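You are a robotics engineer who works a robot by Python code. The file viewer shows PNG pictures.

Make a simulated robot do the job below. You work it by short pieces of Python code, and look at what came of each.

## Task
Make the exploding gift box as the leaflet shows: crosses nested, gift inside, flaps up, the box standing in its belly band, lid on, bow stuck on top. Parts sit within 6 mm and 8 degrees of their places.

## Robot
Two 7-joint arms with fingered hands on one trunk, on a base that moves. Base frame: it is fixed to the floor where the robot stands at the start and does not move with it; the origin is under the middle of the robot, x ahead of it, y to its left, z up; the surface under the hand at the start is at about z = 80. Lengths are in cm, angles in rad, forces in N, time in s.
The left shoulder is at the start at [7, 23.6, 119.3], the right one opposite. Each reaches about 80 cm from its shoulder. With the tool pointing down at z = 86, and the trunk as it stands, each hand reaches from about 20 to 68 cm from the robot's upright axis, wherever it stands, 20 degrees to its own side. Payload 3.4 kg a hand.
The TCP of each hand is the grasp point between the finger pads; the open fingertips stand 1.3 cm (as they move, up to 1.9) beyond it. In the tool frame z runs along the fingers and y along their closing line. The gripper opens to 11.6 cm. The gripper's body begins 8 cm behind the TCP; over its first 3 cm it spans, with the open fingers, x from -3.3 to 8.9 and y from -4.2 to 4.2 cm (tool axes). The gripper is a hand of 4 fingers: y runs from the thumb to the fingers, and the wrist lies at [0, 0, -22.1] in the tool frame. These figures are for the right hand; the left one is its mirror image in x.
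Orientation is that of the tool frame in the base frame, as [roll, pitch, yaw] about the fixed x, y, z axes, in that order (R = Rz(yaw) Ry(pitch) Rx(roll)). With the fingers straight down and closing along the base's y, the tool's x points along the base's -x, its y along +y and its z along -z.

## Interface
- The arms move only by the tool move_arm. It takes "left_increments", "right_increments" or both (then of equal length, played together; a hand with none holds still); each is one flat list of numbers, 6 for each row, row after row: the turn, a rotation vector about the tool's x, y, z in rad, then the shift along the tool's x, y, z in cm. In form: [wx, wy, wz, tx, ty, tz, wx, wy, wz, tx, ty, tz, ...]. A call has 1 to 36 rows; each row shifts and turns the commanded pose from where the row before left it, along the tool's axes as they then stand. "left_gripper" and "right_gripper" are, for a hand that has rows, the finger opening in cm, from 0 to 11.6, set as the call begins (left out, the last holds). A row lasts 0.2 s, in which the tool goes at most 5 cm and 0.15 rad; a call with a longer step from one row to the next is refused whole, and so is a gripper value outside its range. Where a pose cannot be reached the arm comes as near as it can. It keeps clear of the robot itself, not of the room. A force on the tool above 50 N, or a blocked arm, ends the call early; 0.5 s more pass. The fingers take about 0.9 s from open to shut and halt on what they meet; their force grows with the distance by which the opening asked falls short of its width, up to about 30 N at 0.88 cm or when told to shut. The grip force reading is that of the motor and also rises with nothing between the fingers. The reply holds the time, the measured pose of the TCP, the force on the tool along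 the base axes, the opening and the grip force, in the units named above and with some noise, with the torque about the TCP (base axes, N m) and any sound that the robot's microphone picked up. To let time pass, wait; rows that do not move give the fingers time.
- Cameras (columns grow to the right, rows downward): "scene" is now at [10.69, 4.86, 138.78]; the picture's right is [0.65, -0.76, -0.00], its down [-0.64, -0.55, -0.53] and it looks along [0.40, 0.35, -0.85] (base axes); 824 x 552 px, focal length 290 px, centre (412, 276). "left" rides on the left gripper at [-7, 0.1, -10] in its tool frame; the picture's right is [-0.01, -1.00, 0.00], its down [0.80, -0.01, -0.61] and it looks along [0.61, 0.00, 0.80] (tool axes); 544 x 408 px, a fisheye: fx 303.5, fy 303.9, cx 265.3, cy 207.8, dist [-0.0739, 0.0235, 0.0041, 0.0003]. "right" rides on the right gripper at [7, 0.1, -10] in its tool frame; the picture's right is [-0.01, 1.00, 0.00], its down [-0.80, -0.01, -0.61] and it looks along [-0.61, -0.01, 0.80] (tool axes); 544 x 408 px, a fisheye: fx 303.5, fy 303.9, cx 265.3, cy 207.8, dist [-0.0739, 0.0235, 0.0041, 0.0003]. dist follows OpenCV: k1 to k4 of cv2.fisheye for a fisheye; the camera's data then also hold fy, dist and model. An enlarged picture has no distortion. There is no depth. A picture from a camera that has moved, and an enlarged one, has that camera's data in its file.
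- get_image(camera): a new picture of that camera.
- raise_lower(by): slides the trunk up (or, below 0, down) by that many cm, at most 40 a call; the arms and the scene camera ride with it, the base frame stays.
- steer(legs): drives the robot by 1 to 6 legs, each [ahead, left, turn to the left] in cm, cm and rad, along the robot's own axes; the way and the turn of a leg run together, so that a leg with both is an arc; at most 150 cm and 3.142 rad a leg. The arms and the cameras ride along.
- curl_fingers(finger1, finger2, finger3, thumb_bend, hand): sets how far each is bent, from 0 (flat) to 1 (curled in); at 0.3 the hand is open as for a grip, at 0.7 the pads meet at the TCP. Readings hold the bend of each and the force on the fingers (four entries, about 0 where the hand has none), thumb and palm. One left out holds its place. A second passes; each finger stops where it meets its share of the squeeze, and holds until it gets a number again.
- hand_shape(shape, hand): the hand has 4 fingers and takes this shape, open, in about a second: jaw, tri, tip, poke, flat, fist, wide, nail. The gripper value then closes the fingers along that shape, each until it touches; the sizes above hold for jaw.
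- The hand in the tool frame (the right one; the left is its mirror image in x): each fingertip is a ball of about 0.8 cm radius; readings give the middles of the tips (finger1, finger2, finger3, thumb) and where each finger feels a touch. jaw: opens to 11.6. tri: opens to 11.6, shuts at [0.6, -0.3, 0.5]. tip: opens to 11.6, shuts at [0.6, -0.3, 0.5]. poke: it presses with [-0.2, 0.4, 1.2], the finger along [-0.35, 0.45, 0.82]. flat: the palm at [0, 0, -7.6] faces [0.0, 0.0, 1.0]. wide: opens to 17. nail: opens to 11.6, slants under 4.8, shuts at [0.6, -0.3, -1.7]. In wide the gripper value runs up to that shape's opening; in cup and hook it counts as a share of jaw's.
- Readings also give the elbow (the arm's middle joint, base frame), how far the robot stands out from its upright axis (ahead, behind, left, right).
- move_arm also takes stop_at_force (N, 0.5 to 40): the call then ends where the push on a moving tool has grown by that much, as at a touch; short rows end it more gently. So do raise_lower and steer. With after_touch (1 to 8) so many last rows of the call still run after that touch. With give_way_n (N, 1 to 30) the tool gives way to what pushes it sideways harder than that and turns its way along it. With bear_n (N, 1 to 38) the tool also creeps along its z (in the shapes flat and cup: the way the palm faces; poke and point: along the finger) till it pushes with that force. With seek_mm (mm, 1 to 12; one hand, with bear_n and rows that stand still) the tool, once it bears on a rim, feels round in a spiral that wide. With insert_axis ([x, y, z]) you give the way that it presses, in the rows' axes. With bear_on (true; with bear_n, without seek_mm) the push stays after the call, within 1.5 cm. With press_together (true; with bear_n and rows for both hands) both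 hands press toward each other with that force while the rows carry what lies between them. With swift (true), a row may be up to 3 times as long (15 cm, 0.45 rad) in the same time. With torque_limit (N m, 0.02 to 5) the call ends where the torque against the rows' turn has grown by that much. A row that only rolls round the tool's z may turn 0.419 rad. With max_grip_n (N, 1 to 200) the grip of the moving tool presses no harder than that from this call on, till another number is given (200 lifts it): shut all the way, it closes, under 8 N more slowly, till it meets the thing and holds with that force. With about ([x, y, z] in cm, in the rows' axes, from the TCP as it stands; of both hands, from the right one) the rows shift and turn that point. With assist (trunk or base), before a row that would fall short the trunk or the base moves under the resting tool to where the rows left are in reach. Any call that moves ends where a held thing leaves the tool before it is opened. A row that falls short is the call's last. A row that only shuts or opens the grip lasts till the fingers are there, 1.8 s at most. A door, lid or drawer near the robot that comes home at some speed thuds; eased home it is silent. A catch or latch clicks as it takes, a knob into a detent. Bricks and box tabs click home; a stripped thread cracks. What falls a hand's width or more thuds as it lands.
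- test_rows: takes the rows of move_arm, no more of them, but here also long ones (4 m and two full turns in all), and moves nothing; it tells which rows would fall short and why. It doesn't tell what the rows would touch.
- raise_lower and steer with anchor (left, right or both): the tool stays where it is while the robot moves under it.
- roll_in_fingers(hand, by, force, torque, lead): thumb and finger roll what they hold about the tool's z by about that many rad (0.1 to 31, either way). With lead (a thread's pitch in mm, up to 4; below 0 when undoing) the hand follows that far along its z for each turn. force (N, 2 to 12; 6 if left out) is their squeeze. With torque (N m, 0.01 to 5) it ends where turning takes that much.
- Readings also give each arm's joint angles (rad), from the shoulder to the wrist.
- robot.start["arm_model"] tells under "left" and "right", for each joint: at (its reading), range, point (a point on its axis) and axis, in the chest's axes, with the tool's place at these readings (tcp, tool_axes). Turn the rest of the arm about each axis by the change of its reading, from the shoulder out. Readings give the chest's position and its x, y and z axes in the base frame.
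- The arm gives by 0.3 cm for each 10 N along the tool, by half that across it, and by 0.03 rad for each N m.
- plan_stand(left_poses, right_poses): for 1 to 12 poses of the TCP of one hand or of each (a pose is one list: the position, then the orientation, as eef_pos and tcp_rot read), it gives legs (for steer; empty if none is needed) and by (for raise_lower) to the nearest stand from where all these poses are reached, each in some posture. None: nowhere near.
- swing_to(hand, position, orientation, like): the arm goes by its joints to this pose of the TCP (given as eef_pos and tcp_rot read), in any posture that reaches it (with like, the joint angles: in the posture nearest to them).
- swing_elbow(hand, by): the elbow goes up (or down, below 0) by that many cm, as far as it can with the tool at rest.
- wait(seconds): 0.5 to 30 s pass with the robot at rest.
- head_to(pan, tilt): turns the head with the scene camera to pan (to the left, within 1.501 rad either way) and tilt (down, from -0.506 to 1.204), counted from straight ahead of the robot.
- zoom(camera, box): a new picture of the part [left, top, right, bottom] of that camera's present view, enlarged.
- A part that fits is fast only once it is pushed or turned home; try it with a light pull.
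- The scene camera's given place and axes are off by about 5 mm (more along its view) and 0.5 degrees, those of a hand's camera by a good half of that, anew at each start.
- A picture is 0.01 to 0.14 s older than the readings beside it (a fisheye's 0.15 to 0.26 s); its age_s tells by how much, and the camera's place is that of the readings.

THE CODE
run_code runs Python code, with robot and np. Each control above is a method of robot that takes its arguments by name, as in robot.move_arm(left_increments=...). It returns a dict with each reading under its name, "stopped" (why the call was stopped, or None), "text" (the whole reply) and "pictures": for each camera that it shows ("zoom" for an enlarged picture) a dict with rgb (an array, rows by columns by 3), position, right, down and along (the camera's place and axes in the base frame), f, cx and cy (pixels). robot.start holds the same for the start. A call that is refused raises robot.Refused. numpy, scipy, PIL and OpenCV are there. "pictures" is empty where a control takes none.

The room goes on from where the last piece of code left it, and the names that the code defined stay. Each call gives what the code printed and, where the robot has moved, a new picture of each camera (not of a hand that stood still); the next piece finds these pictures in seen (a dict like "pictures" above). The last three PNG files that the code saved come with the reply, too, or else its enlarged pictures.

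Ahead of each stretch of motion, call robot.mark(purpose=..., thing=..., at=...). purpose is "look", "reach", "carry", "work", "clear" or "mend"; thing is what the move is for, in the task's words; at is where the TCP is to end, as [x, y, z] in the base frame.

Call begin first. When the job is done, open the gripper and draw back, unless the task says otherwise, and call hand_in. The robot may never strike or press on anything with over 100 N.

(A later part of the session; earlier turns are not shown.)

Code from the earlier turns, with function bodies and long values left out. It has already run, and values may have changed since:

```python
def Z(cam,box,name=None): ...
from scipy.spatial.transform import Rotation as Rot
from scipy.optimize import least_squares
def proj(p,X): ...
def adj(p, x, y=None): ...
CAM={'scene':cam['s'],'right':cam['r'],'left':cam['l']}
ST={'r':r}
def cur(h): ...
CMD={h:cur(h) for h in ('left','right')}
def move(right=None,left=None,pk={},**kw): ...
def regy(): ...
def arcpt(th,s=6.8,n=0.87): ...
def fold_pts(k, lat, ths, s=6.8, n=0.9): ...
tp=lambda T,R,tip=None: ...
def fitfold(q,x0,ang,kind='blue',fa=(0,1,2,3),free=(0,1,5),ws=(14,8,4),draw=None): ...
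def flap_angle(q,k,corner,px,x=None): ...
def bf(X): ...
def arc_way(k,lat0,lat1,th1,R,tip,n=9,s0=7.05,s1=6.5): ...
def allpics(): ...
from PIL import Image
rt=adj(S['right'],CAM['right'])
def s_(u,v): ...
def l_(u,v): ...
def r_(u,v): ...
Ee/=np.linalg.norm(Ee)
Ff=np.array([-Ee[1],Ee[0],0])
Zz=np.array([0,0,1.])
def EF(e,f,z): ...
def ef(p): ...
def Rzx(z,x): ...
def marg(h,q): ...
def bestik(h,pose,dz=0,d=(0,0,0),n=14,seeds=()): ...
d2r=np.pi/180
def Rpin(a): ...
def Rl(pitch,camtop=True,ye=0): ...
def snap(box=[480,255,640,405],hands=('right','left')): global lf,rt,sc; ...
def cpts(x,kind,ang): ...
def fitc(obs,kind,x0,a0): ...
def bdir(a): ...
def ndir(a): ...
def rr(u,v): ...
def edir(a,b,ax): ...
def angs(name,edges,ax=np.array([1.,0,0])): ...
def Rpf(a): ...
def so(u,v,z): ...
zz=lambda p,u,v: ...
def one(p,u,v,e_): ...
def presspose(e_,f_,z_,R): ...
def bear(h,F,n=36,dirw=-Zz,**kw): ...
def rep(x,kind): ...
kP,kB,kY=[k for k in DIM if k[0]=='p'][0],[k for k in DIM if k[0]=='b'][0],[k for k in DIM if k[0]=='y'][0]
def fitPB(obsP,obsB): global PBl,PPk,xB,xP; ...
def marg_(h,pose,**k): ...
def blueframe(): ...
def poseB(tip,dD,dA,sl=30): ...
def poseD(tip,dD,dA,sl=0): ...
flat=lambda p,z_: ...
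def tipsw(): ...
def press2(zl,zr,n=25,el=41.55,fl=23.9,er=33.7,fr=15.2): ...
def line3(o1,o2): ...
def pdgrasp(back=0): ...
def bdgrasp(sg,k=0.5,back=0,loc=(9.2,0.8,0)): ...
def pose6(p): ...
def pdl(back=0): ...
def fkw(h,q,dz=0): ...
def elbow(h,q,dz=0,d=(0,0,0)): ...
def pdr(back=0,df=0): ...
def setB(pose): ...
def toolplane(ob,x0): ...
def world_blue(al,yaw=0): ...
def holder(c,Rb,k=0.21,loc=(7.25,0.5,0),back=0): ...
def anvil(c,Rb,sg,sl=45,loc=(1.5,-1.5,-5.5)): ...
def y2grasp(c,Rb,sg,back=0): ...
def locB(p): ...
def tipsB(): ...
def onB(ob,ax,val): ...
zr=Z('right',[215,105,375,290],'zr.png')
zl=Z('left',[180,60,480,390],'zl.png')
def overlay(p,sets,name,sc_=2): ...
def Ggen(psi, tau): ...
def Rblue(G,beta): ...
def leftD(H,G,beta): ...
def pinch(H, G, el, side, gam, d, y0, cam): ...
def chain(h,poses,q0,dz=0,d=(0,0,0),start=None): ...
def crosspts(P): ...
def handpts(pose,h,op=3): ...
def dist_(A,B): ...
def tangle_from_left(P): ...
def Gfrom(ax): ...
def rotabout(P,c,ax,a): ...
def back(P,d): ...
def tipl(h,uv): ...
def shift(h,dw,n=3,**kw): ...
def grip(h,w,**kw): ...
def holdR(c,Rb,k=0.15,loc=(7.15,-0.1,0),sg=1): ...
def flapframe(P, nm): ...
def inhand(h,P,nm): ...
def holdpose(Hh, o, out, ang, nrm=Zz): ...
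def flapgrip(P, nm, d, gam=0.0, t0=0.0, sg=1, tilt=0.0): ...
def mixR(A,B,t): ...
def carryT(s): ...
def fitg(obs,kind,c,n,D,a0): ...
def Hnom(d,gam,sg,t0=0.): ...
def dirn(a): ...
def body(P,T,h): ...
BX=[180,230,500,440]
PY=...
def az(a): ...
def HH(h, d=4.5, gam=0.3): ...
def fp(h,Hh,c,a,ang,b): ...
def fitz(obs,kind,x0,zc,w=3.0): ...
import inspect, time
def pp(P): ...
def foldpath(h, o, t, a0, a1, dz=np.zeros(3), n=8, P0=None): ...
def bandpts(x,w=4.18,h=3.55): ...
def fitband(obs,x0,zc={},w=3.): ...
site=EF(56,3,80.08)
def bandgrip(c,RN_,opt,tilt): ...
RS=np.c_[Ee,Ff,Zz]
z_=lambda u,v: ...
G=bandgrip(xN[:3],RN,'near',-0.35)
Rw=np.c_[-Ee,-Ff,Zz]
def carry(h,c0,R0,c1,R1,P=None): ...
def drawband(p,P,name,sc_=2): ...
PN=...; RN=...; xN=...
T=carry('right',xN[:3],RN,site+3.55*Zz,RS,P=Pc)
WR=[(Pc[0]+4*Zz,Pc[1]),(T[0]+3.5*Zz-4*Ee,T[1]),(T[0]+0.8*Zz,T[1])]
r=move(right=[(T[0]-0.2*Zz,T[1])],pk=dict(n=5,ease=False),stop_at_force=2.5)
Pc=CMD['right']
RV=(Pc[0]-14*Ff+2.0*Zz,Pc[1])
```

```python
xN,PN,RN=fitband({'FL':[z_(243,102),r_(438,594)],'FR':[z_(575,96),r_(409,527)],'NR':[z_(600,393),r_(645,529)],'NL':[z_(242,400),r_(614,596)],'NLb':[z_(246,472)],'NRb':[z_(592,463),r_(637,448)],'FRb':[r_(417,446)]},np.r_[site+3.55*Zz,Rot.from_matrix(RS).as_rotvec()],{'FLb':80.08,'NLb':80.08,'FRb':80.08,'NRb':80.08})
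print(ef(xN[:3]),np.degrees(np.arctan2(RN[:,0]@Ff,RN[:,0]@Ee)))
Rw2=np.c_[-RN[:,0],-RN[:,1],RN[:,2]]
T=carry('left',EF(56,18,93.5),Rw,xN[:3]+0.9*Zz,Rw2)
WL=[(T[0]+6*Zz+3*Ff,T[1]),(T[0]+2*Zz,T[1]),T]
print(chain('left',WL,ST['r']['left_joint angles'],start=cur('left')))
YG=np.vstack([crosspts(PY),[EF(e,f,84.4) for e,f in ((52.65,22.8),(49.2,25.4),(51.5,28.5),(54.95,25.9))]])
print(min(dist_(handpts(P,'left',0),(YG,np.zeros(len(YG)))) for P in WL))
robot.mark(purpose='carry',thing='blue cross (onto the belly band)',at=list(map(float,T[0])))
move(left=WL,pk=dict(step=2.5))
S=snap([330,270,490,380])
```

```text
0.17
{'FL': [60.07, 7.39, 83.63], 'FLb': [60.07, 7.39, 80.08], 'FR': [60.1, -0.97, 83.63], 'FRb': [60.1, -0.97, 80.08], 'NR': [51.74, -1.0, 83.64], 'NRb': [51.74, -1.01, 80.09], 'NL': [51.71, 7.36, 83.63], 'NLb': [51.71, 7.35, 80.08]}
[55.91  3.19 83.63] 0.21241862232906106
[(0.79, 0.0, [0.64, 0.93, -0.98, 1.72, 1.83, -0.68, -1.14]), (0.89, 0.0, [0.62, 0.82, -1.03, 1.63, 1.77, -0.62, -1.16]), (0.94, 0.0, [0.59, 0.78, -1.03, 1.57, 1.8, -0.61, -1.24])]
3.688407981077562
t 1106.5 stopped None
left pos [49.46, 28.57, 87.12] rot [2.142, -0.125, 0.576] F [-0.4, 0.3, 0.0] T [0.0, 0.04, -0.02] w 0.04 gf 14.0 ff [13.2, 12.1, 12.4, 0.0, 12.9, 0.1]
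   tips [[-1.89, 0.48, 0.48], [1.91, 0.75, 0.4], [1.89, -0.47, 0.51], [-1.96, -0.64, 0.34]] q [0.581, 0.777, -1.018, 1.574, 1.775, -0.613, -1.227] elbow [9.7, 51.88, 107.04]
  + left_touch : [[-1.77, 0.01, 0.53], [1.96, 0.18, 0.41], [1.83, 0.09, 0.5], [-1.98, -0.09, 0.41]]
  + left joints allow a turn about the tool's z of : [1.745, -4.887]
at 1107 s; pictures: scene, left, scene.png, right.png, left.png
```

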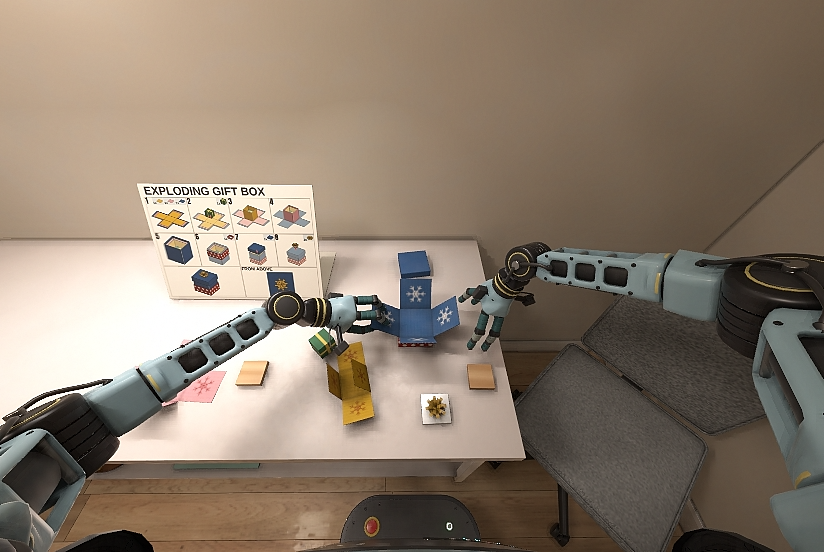

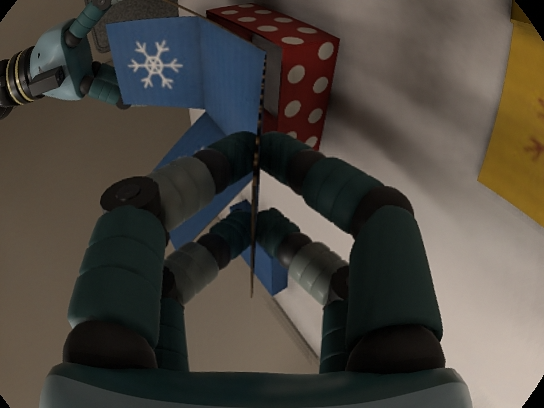

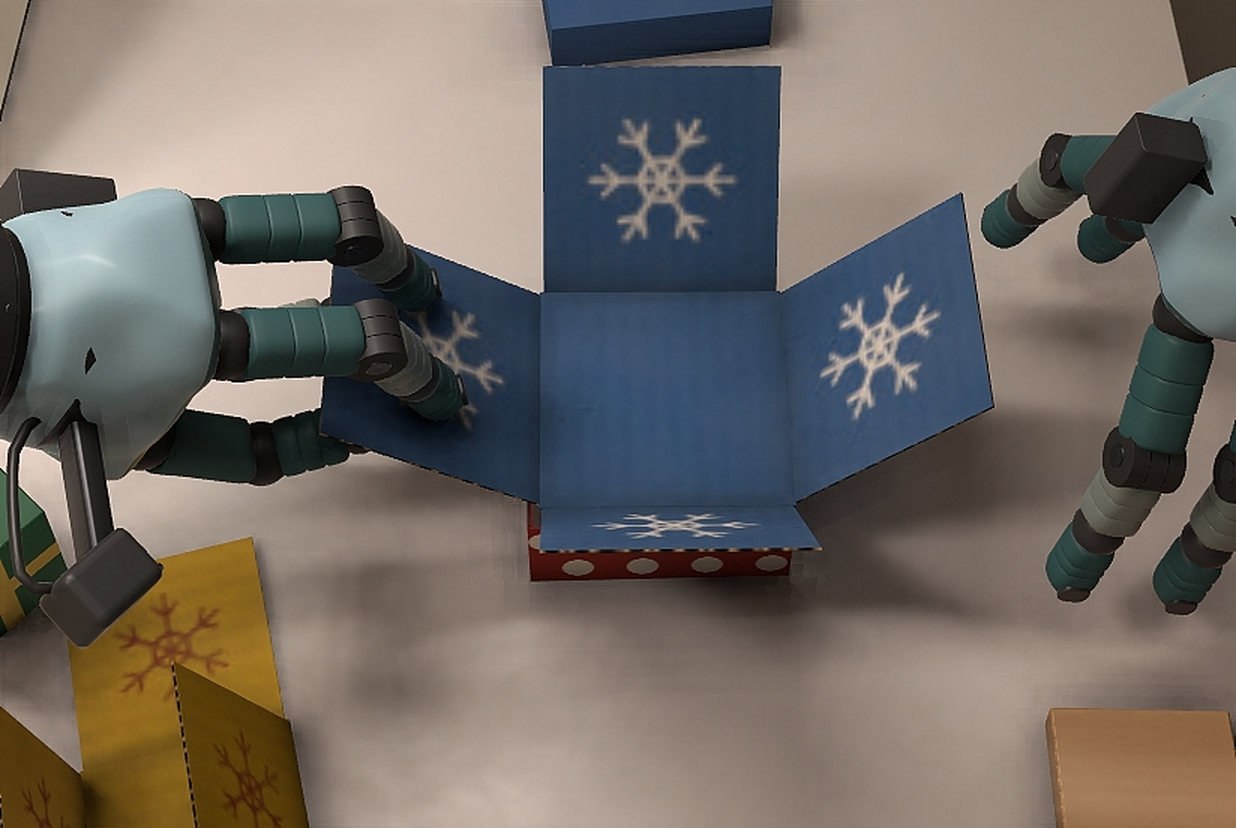

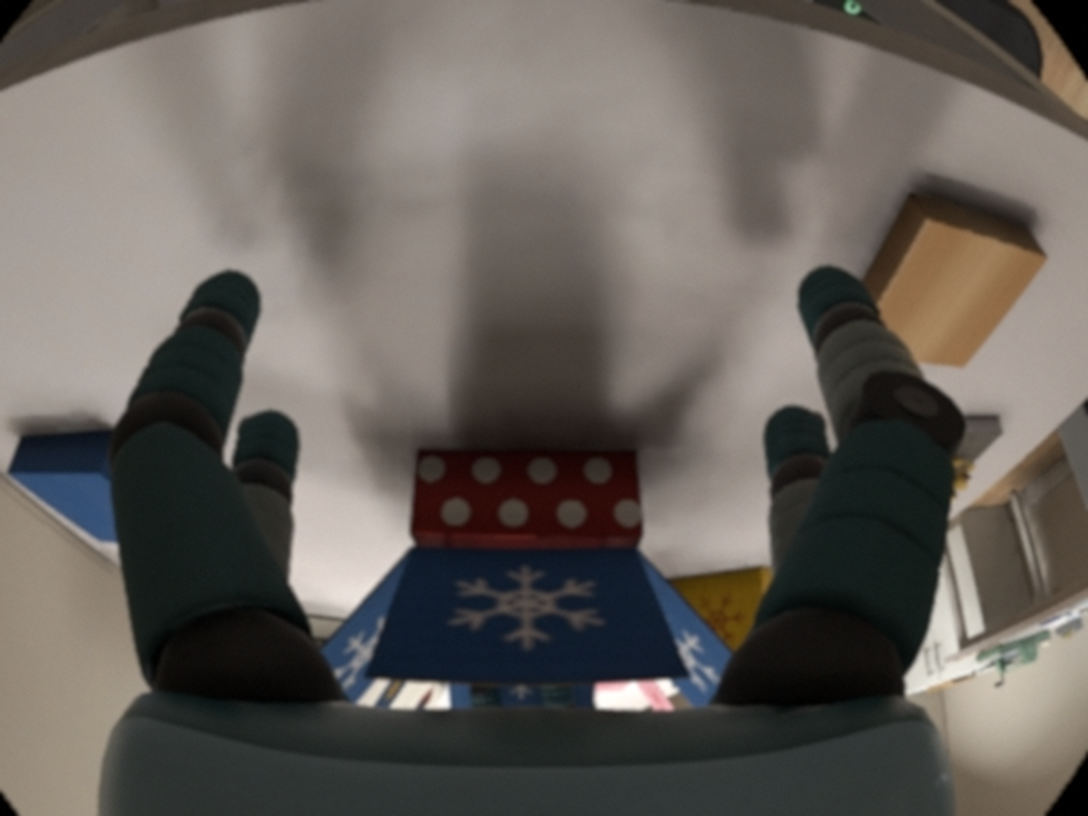

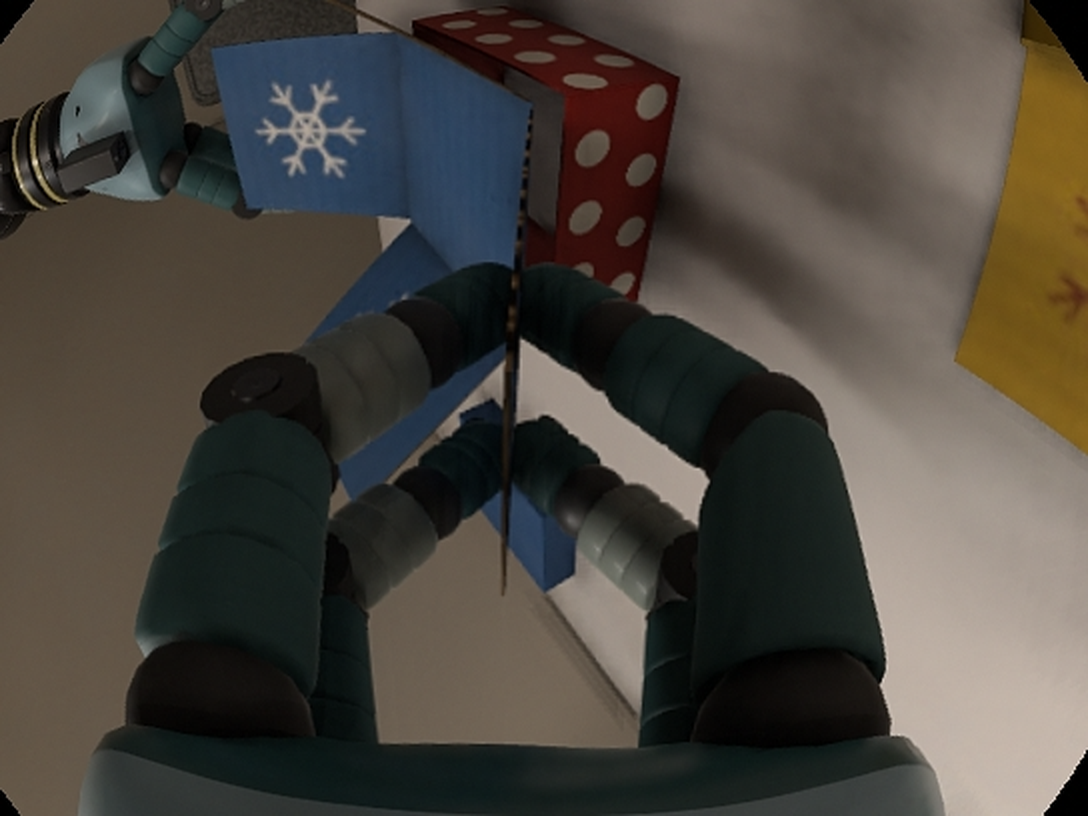

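```python
def zooms(bs=[385,322,447,358],br=[185,215,345,300],bl=[185,0,350,125]):
    global zs,zr,zl
    zs=adj(Z('scene',bs),CAM['scene']);zr=adj(Z('right',br),CAM['right']);zl=adj(Z('left',bl),CAM['left'])
    for p,n in ((zs,'zs.png'),(zr,'zr.png'),(zl,'zl.png')):
        a=p['rgb'].astype(float);a=(255*(a/255)**0.7).astype(np.uint8);k=1.5 if n=='zs.png' else 2
        Image.fromarray(a).resize((int(a.shape[1]*k),int(a.shape[0]*k)),Image.LANCZOS).save(n)
zooms();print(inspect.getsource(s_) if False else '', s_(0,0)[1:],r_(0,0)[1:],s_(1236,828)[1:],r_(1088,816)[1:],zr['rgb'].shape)
```

```text
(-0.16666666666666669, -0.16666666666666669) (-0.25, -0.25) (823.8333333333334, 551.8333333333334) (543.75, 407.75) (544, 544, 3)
at 1107 s; pictures: zs.png, zr.png, zl.png
```

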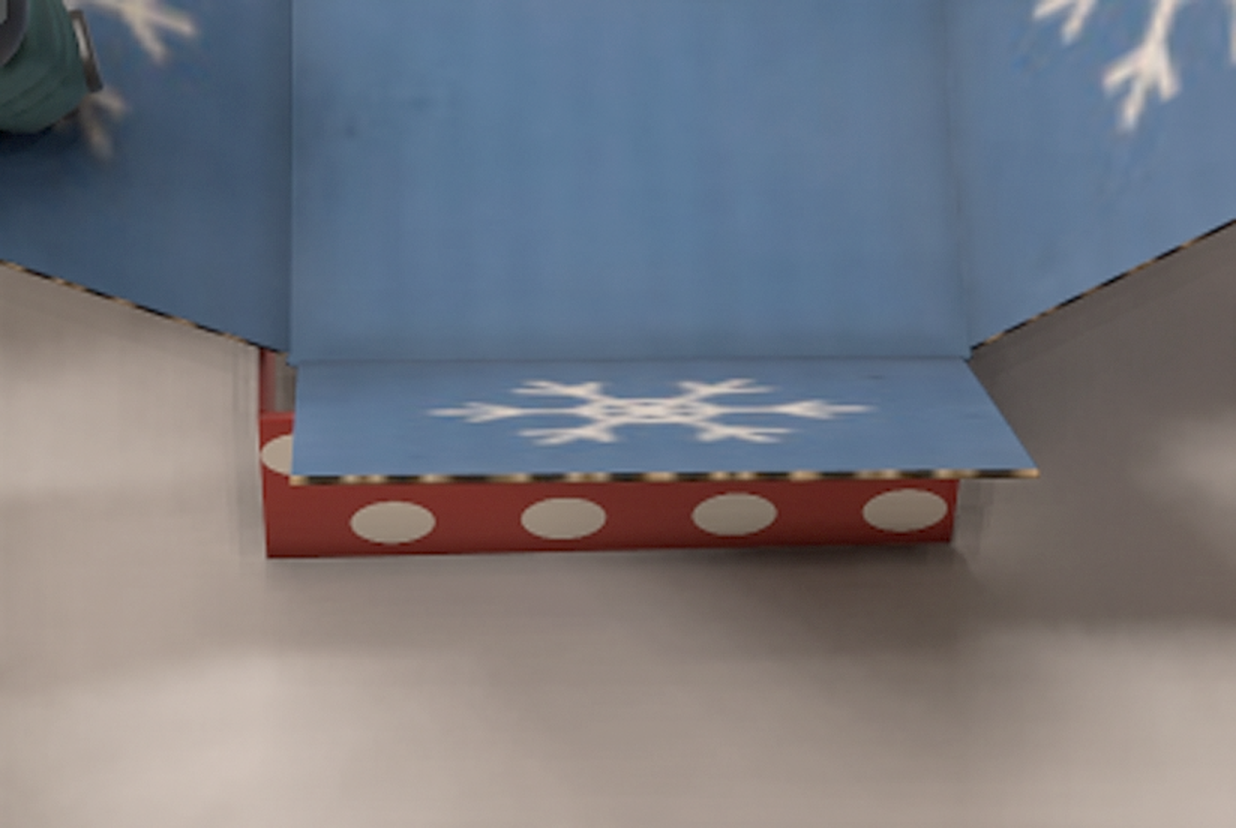

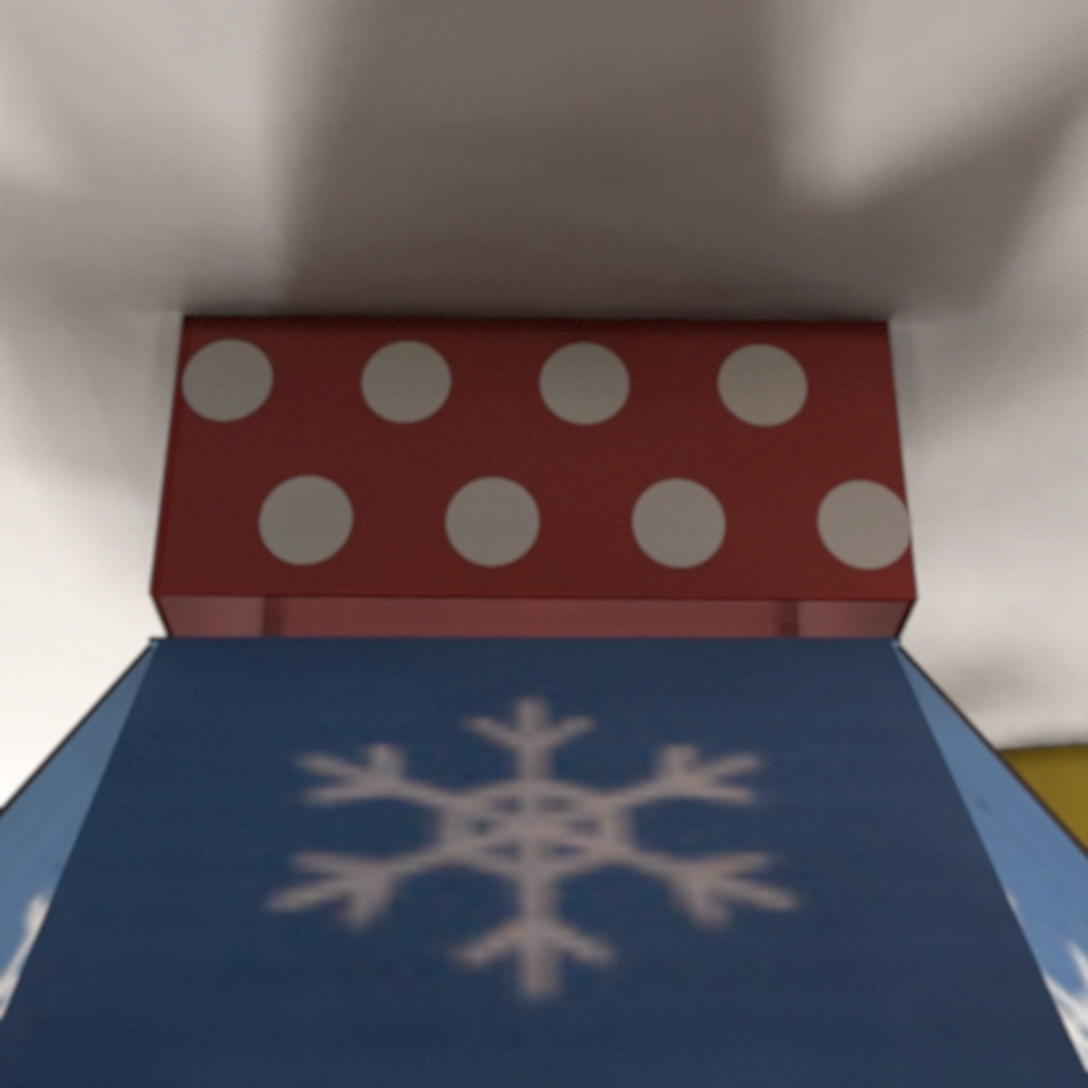

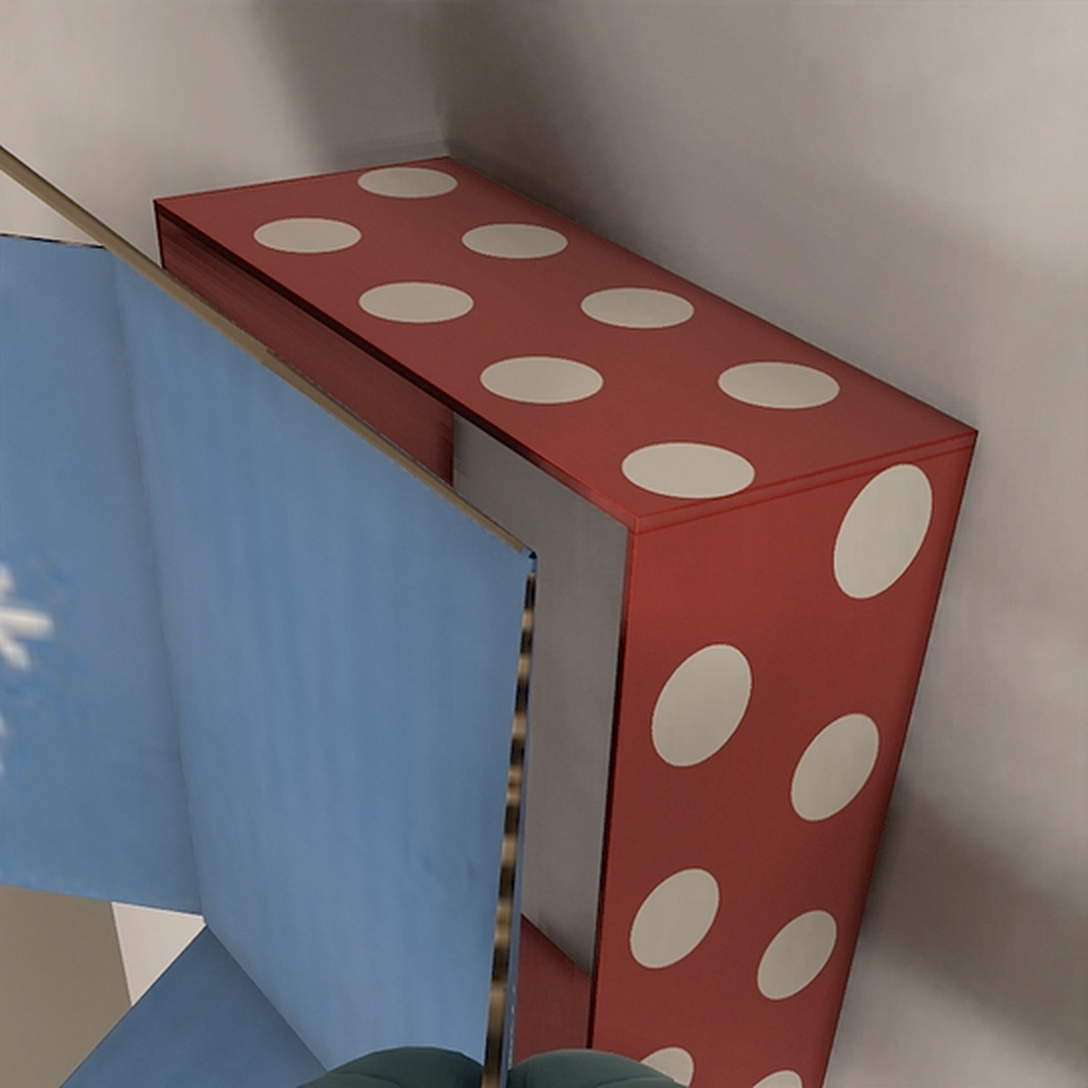

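```python
zs_=lambda u,v:(zs,(u+.5)/1.5-.5,(v+.5)/1.5-.5);zr_=lambda u,v:(zr,(u+.5)/2-.5,(v+.5)/2-.5);zl_=lambda u,v:(zl,(u+.5)/2-.5,(v+.5)/2-.5)
def relfit(ob,oc,x0,hb=4.0,th=0.11):
    # ob: band corners, oc: blue slab corners (FL.., 'b' = underside) or flap corners; every picture gets its own small shift
    cams=[];[cams.append(o[0]) for d in (ob,oc) for l in d.values() for o in l if not any(o[0] is c for c in cams)]
    ix=lambda p:[i for i,c in enumerate(cams) if c is p][0]
    def pts(v):
        P=cpts(v[:6],kB,v[6:10]);R=Rot.from_rotvec(v[3:6]).as_matrix()
        for k,(a,b) in dict(FL=(1,1),FR=(1,-1),NR=(-1,-1),NL=(-1,1)).items():
            P[k]=v[:3]+R@np.array([-a*hb,-b*hb,th/2]);P[k+'b']=v[:3]+R@np.array([-a*hb,-b*hb,-th/2])
        return P
    def fn(v):
        P=pts(v);B=bandpts(np.r_[xN[:3]+[v[10],v[11],0],(Rot.from_rotvec([0,0,v[12]])*Rot.from_rotvec(xN[3:6])).as_rotvec()]);res=[]
        for d,Q in ((ob,B),(oc,P)):
            for k,ls in d.items():
                for p,u,vv in ls: res+=list((np.array(proj(p,Q[k])).ravel()-[u,vv])/p['f']*np.linalg.norm(Q[k]-p['position'])-v[13+2*ix(p):15+2*ix(p)])
        return np.r_[res,0.01*(v[6:10]-x0[6:10]),0.15*v[10:12],0.1*v[13:]]
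    s=least_squares(fn,np.r_[x0,np.zeros(3+2*len(cams))],loss='soft_l1',f_scale=0.04);v=s.x
    n=sum(len(l) for d in (ob,oc) for l in d.values());print('res',np.abs(s.fun[:2*n]).reshape(-1,2).max(1).round(2),'band',v[10:13].round(3))
    xb=np.r_[xN[:3]+[v[10],v[11],0],(Rot.from_rotvec([0,0,v[12]])*Rot.from_rotvec(xN[3:6])).as_rotvec()];Rb=Rot.from_rotvec(xb[3:6]).as_matrix();P=pts(v)
    print({k:(Rb.T@(P[k+'b']-xb[:3])).round(2).tolist() for k in ('FL','FR','NR','NL')},'angles',np.degrees(v[6:10]).round(0))
    Rc=Rot.from_rotvec(v[3:6]).as_matrix();print('centre',(Rb.T@(v[:3]-xb[:3])).round(3),'rot deg',np.degrees(Rot.from_matrix(Rb.T@Rc@np.diag([-1,-1,1])).as_rotvec()).round(2))
    return v[:10],xb
ob={'FR':[zr_(151,595)],'NR':[zr_(917,600),zl_(153,200)],'FRb':[zr_(184,316)],'NRb':[zr_(888,321),zl_(447,156),zs_(952,542),s_(789,574)],'NL':[zl_(637,520),zs_(259,414),s_(528,531)],'NLb':[zl_(978,431),zs_(267,557),s_(531,581)]}
oc={'FRb':[zr_(149,638)],'NRb':[zr_(899,641)],'NLb':[zl_(538,552)],'FR':[zl_(205,921)],'NL':[zs_(288,362)],'NR':[zs_(971,357)],'BtC':[s_(543,66)],'BtA':[s_(780,67)],'DtC':[s_(541,549),zs_(292,480)],'DtA':[s_(822,548),zs_(1038,473)],'AtB':[s_(962,194)],'AtD':[s_(994,407)],'CtD':[s_(319,432)]}
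x0=np.r_[xN[:3]+0.9*Zz,Rot.from_matrix(Rw2).as_rotvec(),np.array([53,46,54,35])*d2r]
xB,xb=relfit(ob,oc,x0)
```

```text
res [0.03 0.02 0.01 0.03 0.01 0.06 0.03 0.02 0.04 0.01 0.14 0.03 0.02 0.03 0.04 0.01 0.03 0.04 0.01 0.02 0.03 0.02 0.04 0.03 0.02 0.01 0.03 0.03 0.01] band [ 0.12  0.02 -0.  ]
{'FL': [4.11, 3.78, 0.64], 'FR': [4.07, -4.22, 0.48], 'NR': [-3.93, -4.19, 0.45], 'NL': [-3.89, 3.81, 0.6]} angles [53. 46. 53. 34.]
centre [ 0.09 -0.21  0.6 ] rot deg [ 1.13 -0.24 -0.26]
at 1107 s; pictures: none, as the robot has not moved
```

```python
Rb=Rot.from_rotvec(xb[3:6]).as_matrix();Rc=Rot.from_rotvec(xB[3:6]).as_matrix();Rt=Rb@np.diag([-1,-1,1])
T=carry('left',xB[:3],Rc,xb[:3]+0.22*Zz,Rt);print(ef(T[0]-CMD['left'][0]))
move(left=[T],pk=dict(n=3,ease=False))
zooms();print(ef(cur('left')[0]-T[0]))
```

```text
[-0.12  0.26 -0.54]
t 1107.5 stopped None
left pos [49.36, 28.77, 86.58] rot [2.118, -0.116, 0.585] F [0.5, -0.3, -0.7] T [0.01, 0.02, 0.0] w 0.04 gf 14.4 ff [13.5, 12.0, 12.3, 0.0, 13.3, 0.0]
   tips [[-1.89, 0.48, 0.48], [1.91, 0.75, 0.4], [1.89, -0.47, 0.51], [-1.96, -0.64, 0.34]] q [0.543, 0.773, -0.988, 1.559, 1.822, -0.607, -1.286] elbow [9.24, 51.58, 106.51]
  + left_touch : [[-1.76, 0.01, 0.56], [1.88, 0.22, 0.4], [1.73, 0.07, 0.49], [-1.9, -0.1, 0.37]]
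  + left joints allow a turn about the tool's z of : [1.745, -4.887]
[ 0.01 -0.09 -0.07]
at 1108 s; pictures: scene, left, zs.png, zr.png, zl.png
```

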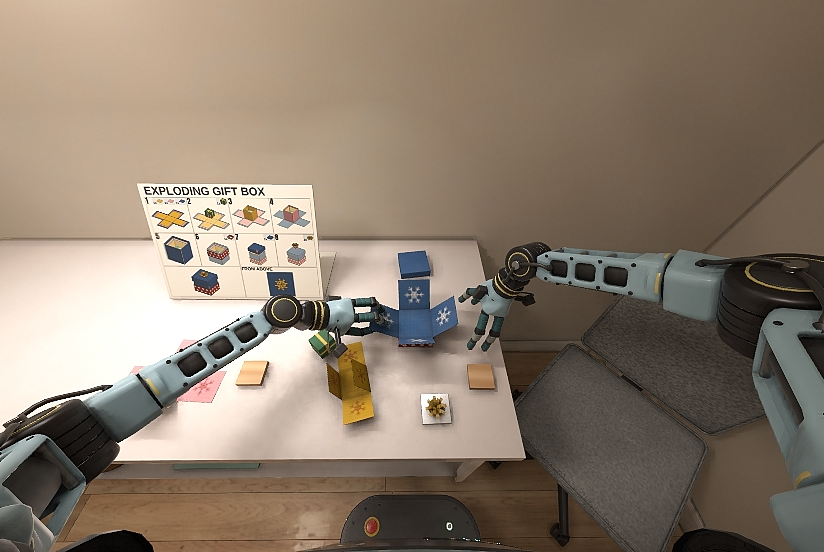

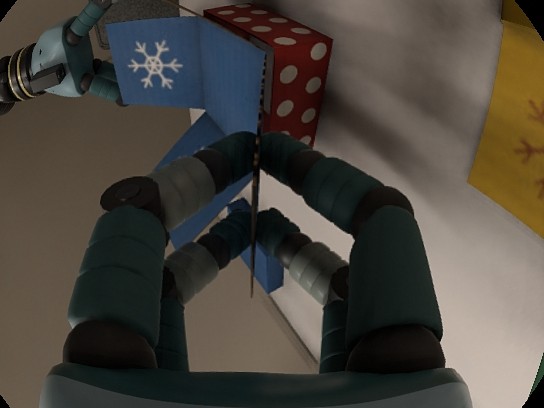

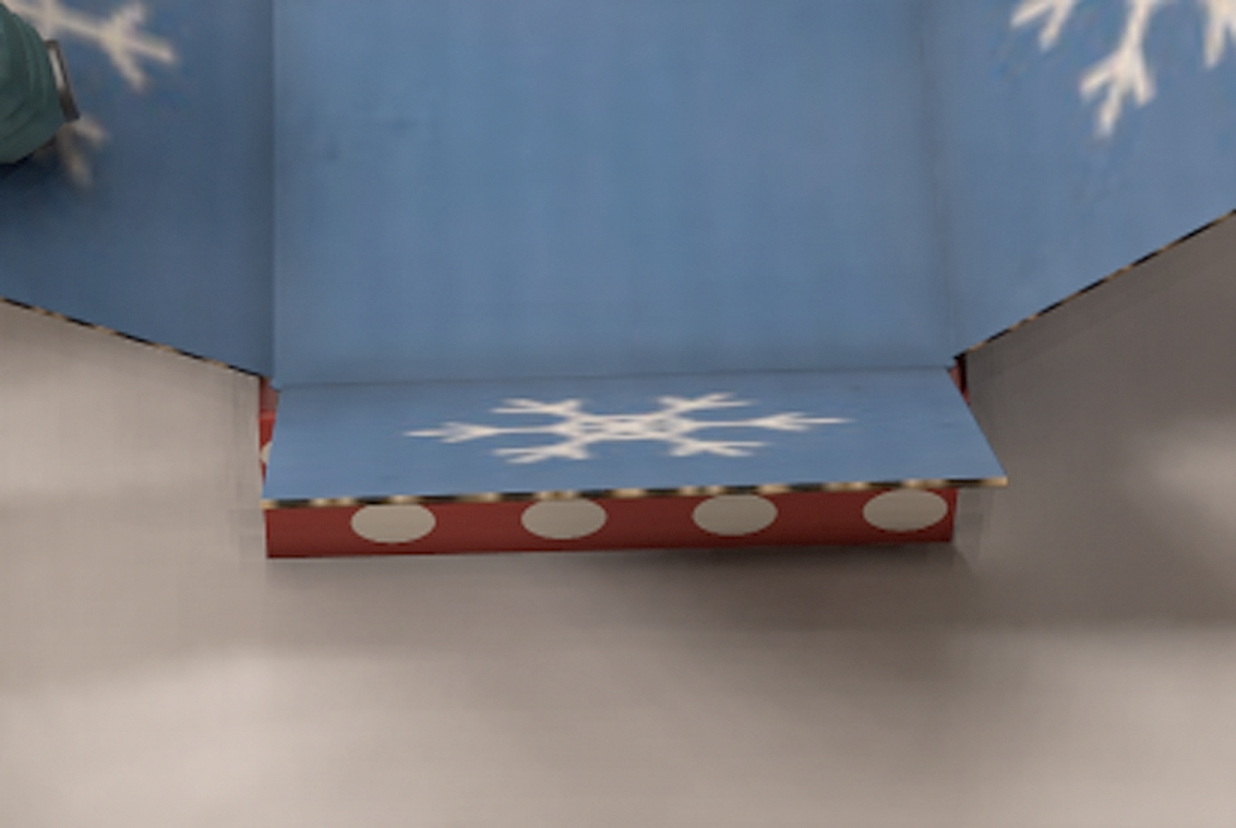

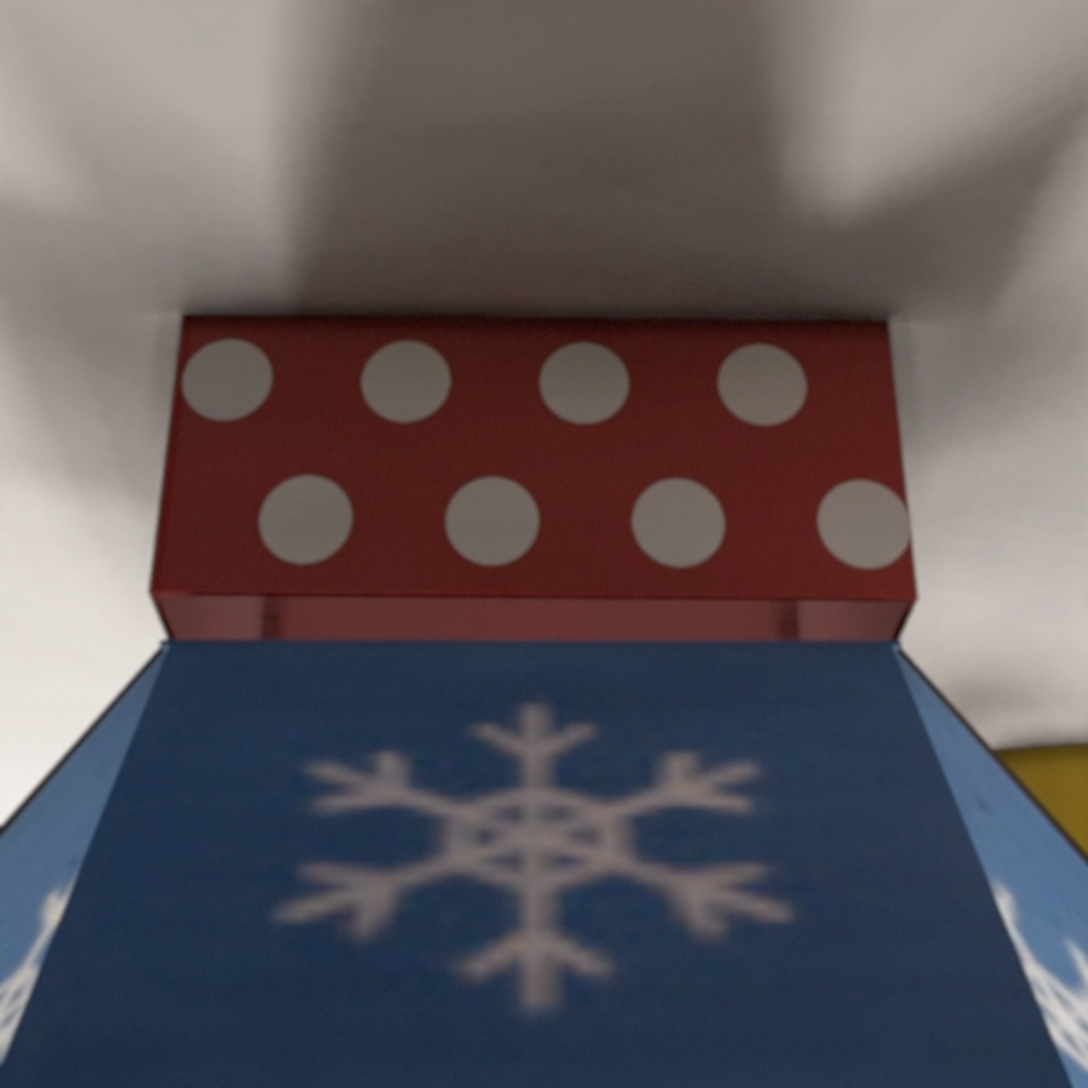

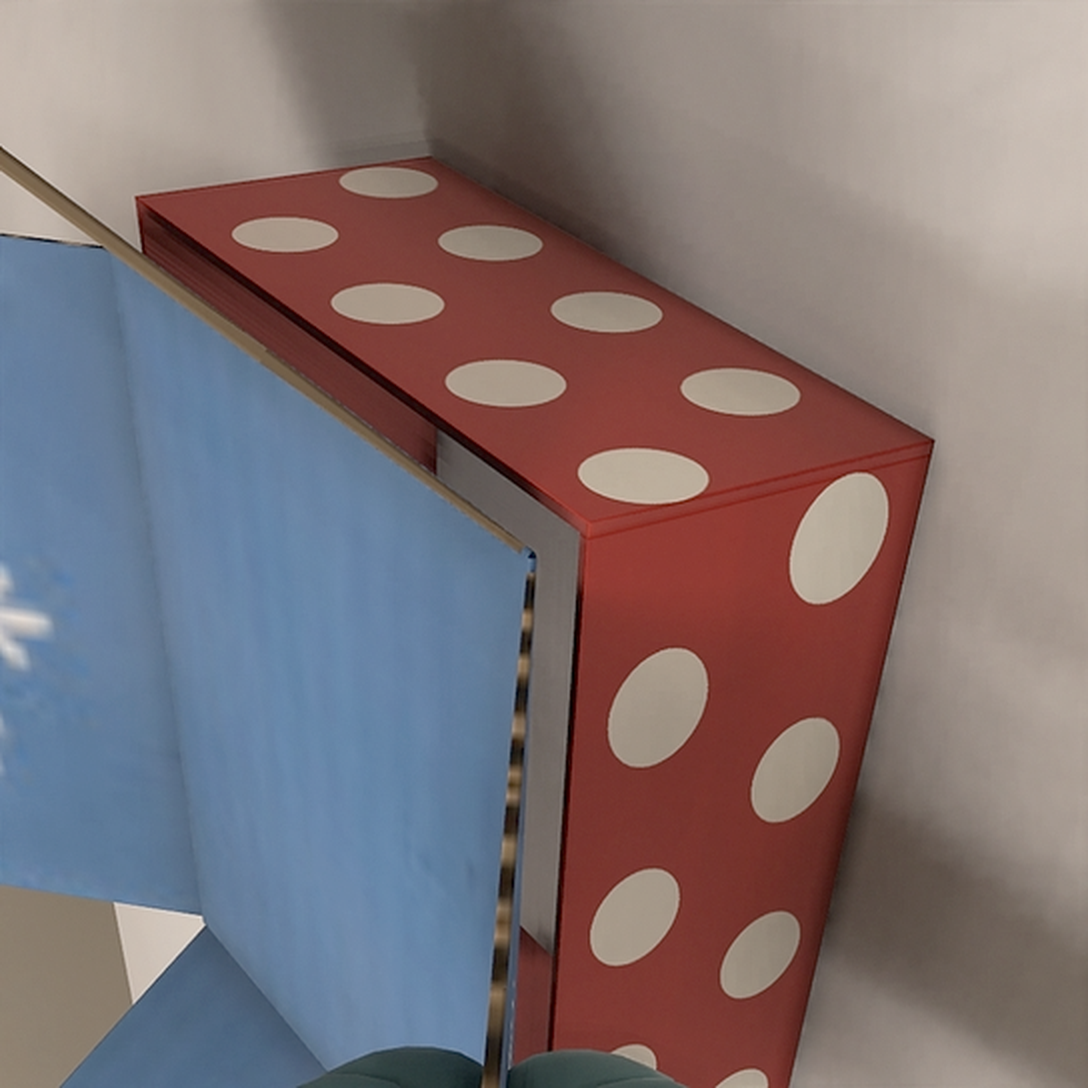

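```python
ob={'FR':[zr_(151,594)],'NR':[zr_(917,599),zl_(135,197)],'FRb':[zr_(184,315)],'NRb':[zr_(888,321),zl_(432,156),zs_(952,542)],'NL':[zl_(593,523),zs_(259,414)],'NLb':[zl_(935,440),zs_(267,557)]}
oc={'FRb':[zr_(159,642)],'NRb':[zr_(900,644)],'NLb':[zl_(538,552)],'FR':[zl_(205,921)],'NL':[zs_(271,385)],'NR':[zs_(955,365)],'DtC':[zs_(263,502)],'DtA':[zs_(1005,482)]}
xB,xb=relfit(ob,oc,xB);print(zr.get('age_s'),zs.get('age_s'))
```

```text
res [0.04 0.04 0.03 0.01 0.01 0.1  0.02 0.11 0.02 0.01 0.03 0.03 0.03 0.02 0.02 0.01 0.05 0.02 0.02] band [ 0.08 -0.01  0.  ]
{'FL': [4.01, 4.06, 0.31], 'FR': [4.03, -3.94, 0.39], 'NR': [-3.97, -3.96, 0.37], 'NL': [-3.99, 4.04, 0.29]} angles [52. 46. 53. 34.]
centre [0.02 0.05 0.4 ] rot deg [-0.53 -0.14  0.18]
0.169 0.044
at 1108 s; pictures: none, as the robot has not moved
```

```python
Rb=Rot.from_rotvec(xb[3:6]).as_matrix();Rc=Rot.from_rotvec(xB[3:6]).as_matrix()
T=carry('left',xB[:3],Rc,xb[:3]+0.05*Zz,Rb@np.diag([-1,-1,1]));print(ef(T[0]-CMD['left'][0]))
move(left=[T],pk=dict(n=3,ease=False));time.sleep(0.3)
zooms();print(ef(cur('left')[0]-T[0]))
```

```text
[ 0.01 -0.07 -0.27]
t 1108.7 stopped None
left pos [49.33, 28.92, 86.32] rot [2.126, -0.119, 0.58] F [-0.4, -0.3, -1.1] T [0.02, 0.02, -0.02] w 0.04 gf 14.1 ff [13.5, 12.0, 12.4, 0.0, 13.1, 0.0]
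   tips [[-1.89, 0.48, 0.48], [1.91, 0.75, 0.4], [1.89, -0.47, 0.51], [-1.96, -0.64, 0.34]] q [0.546, 0.768, -0.991, 1.548, 1.819, -0.616, -1.292] elbow [9.32, 51.73, 106.77]
  + left_touch : [[-1.75, 0.01, 0.45], [1.87, 0.18, 0.43], [1.83, 0.11, 0.42], [-1.92, -0.1, 0.38]]
  + left joints allow a turn about the tool's z of : [1.745, -4.887]
[ 0.02  0.13 -0.07]
at 1109 s; pictures: scene, left, zs.png, zr.png, zl.png
```

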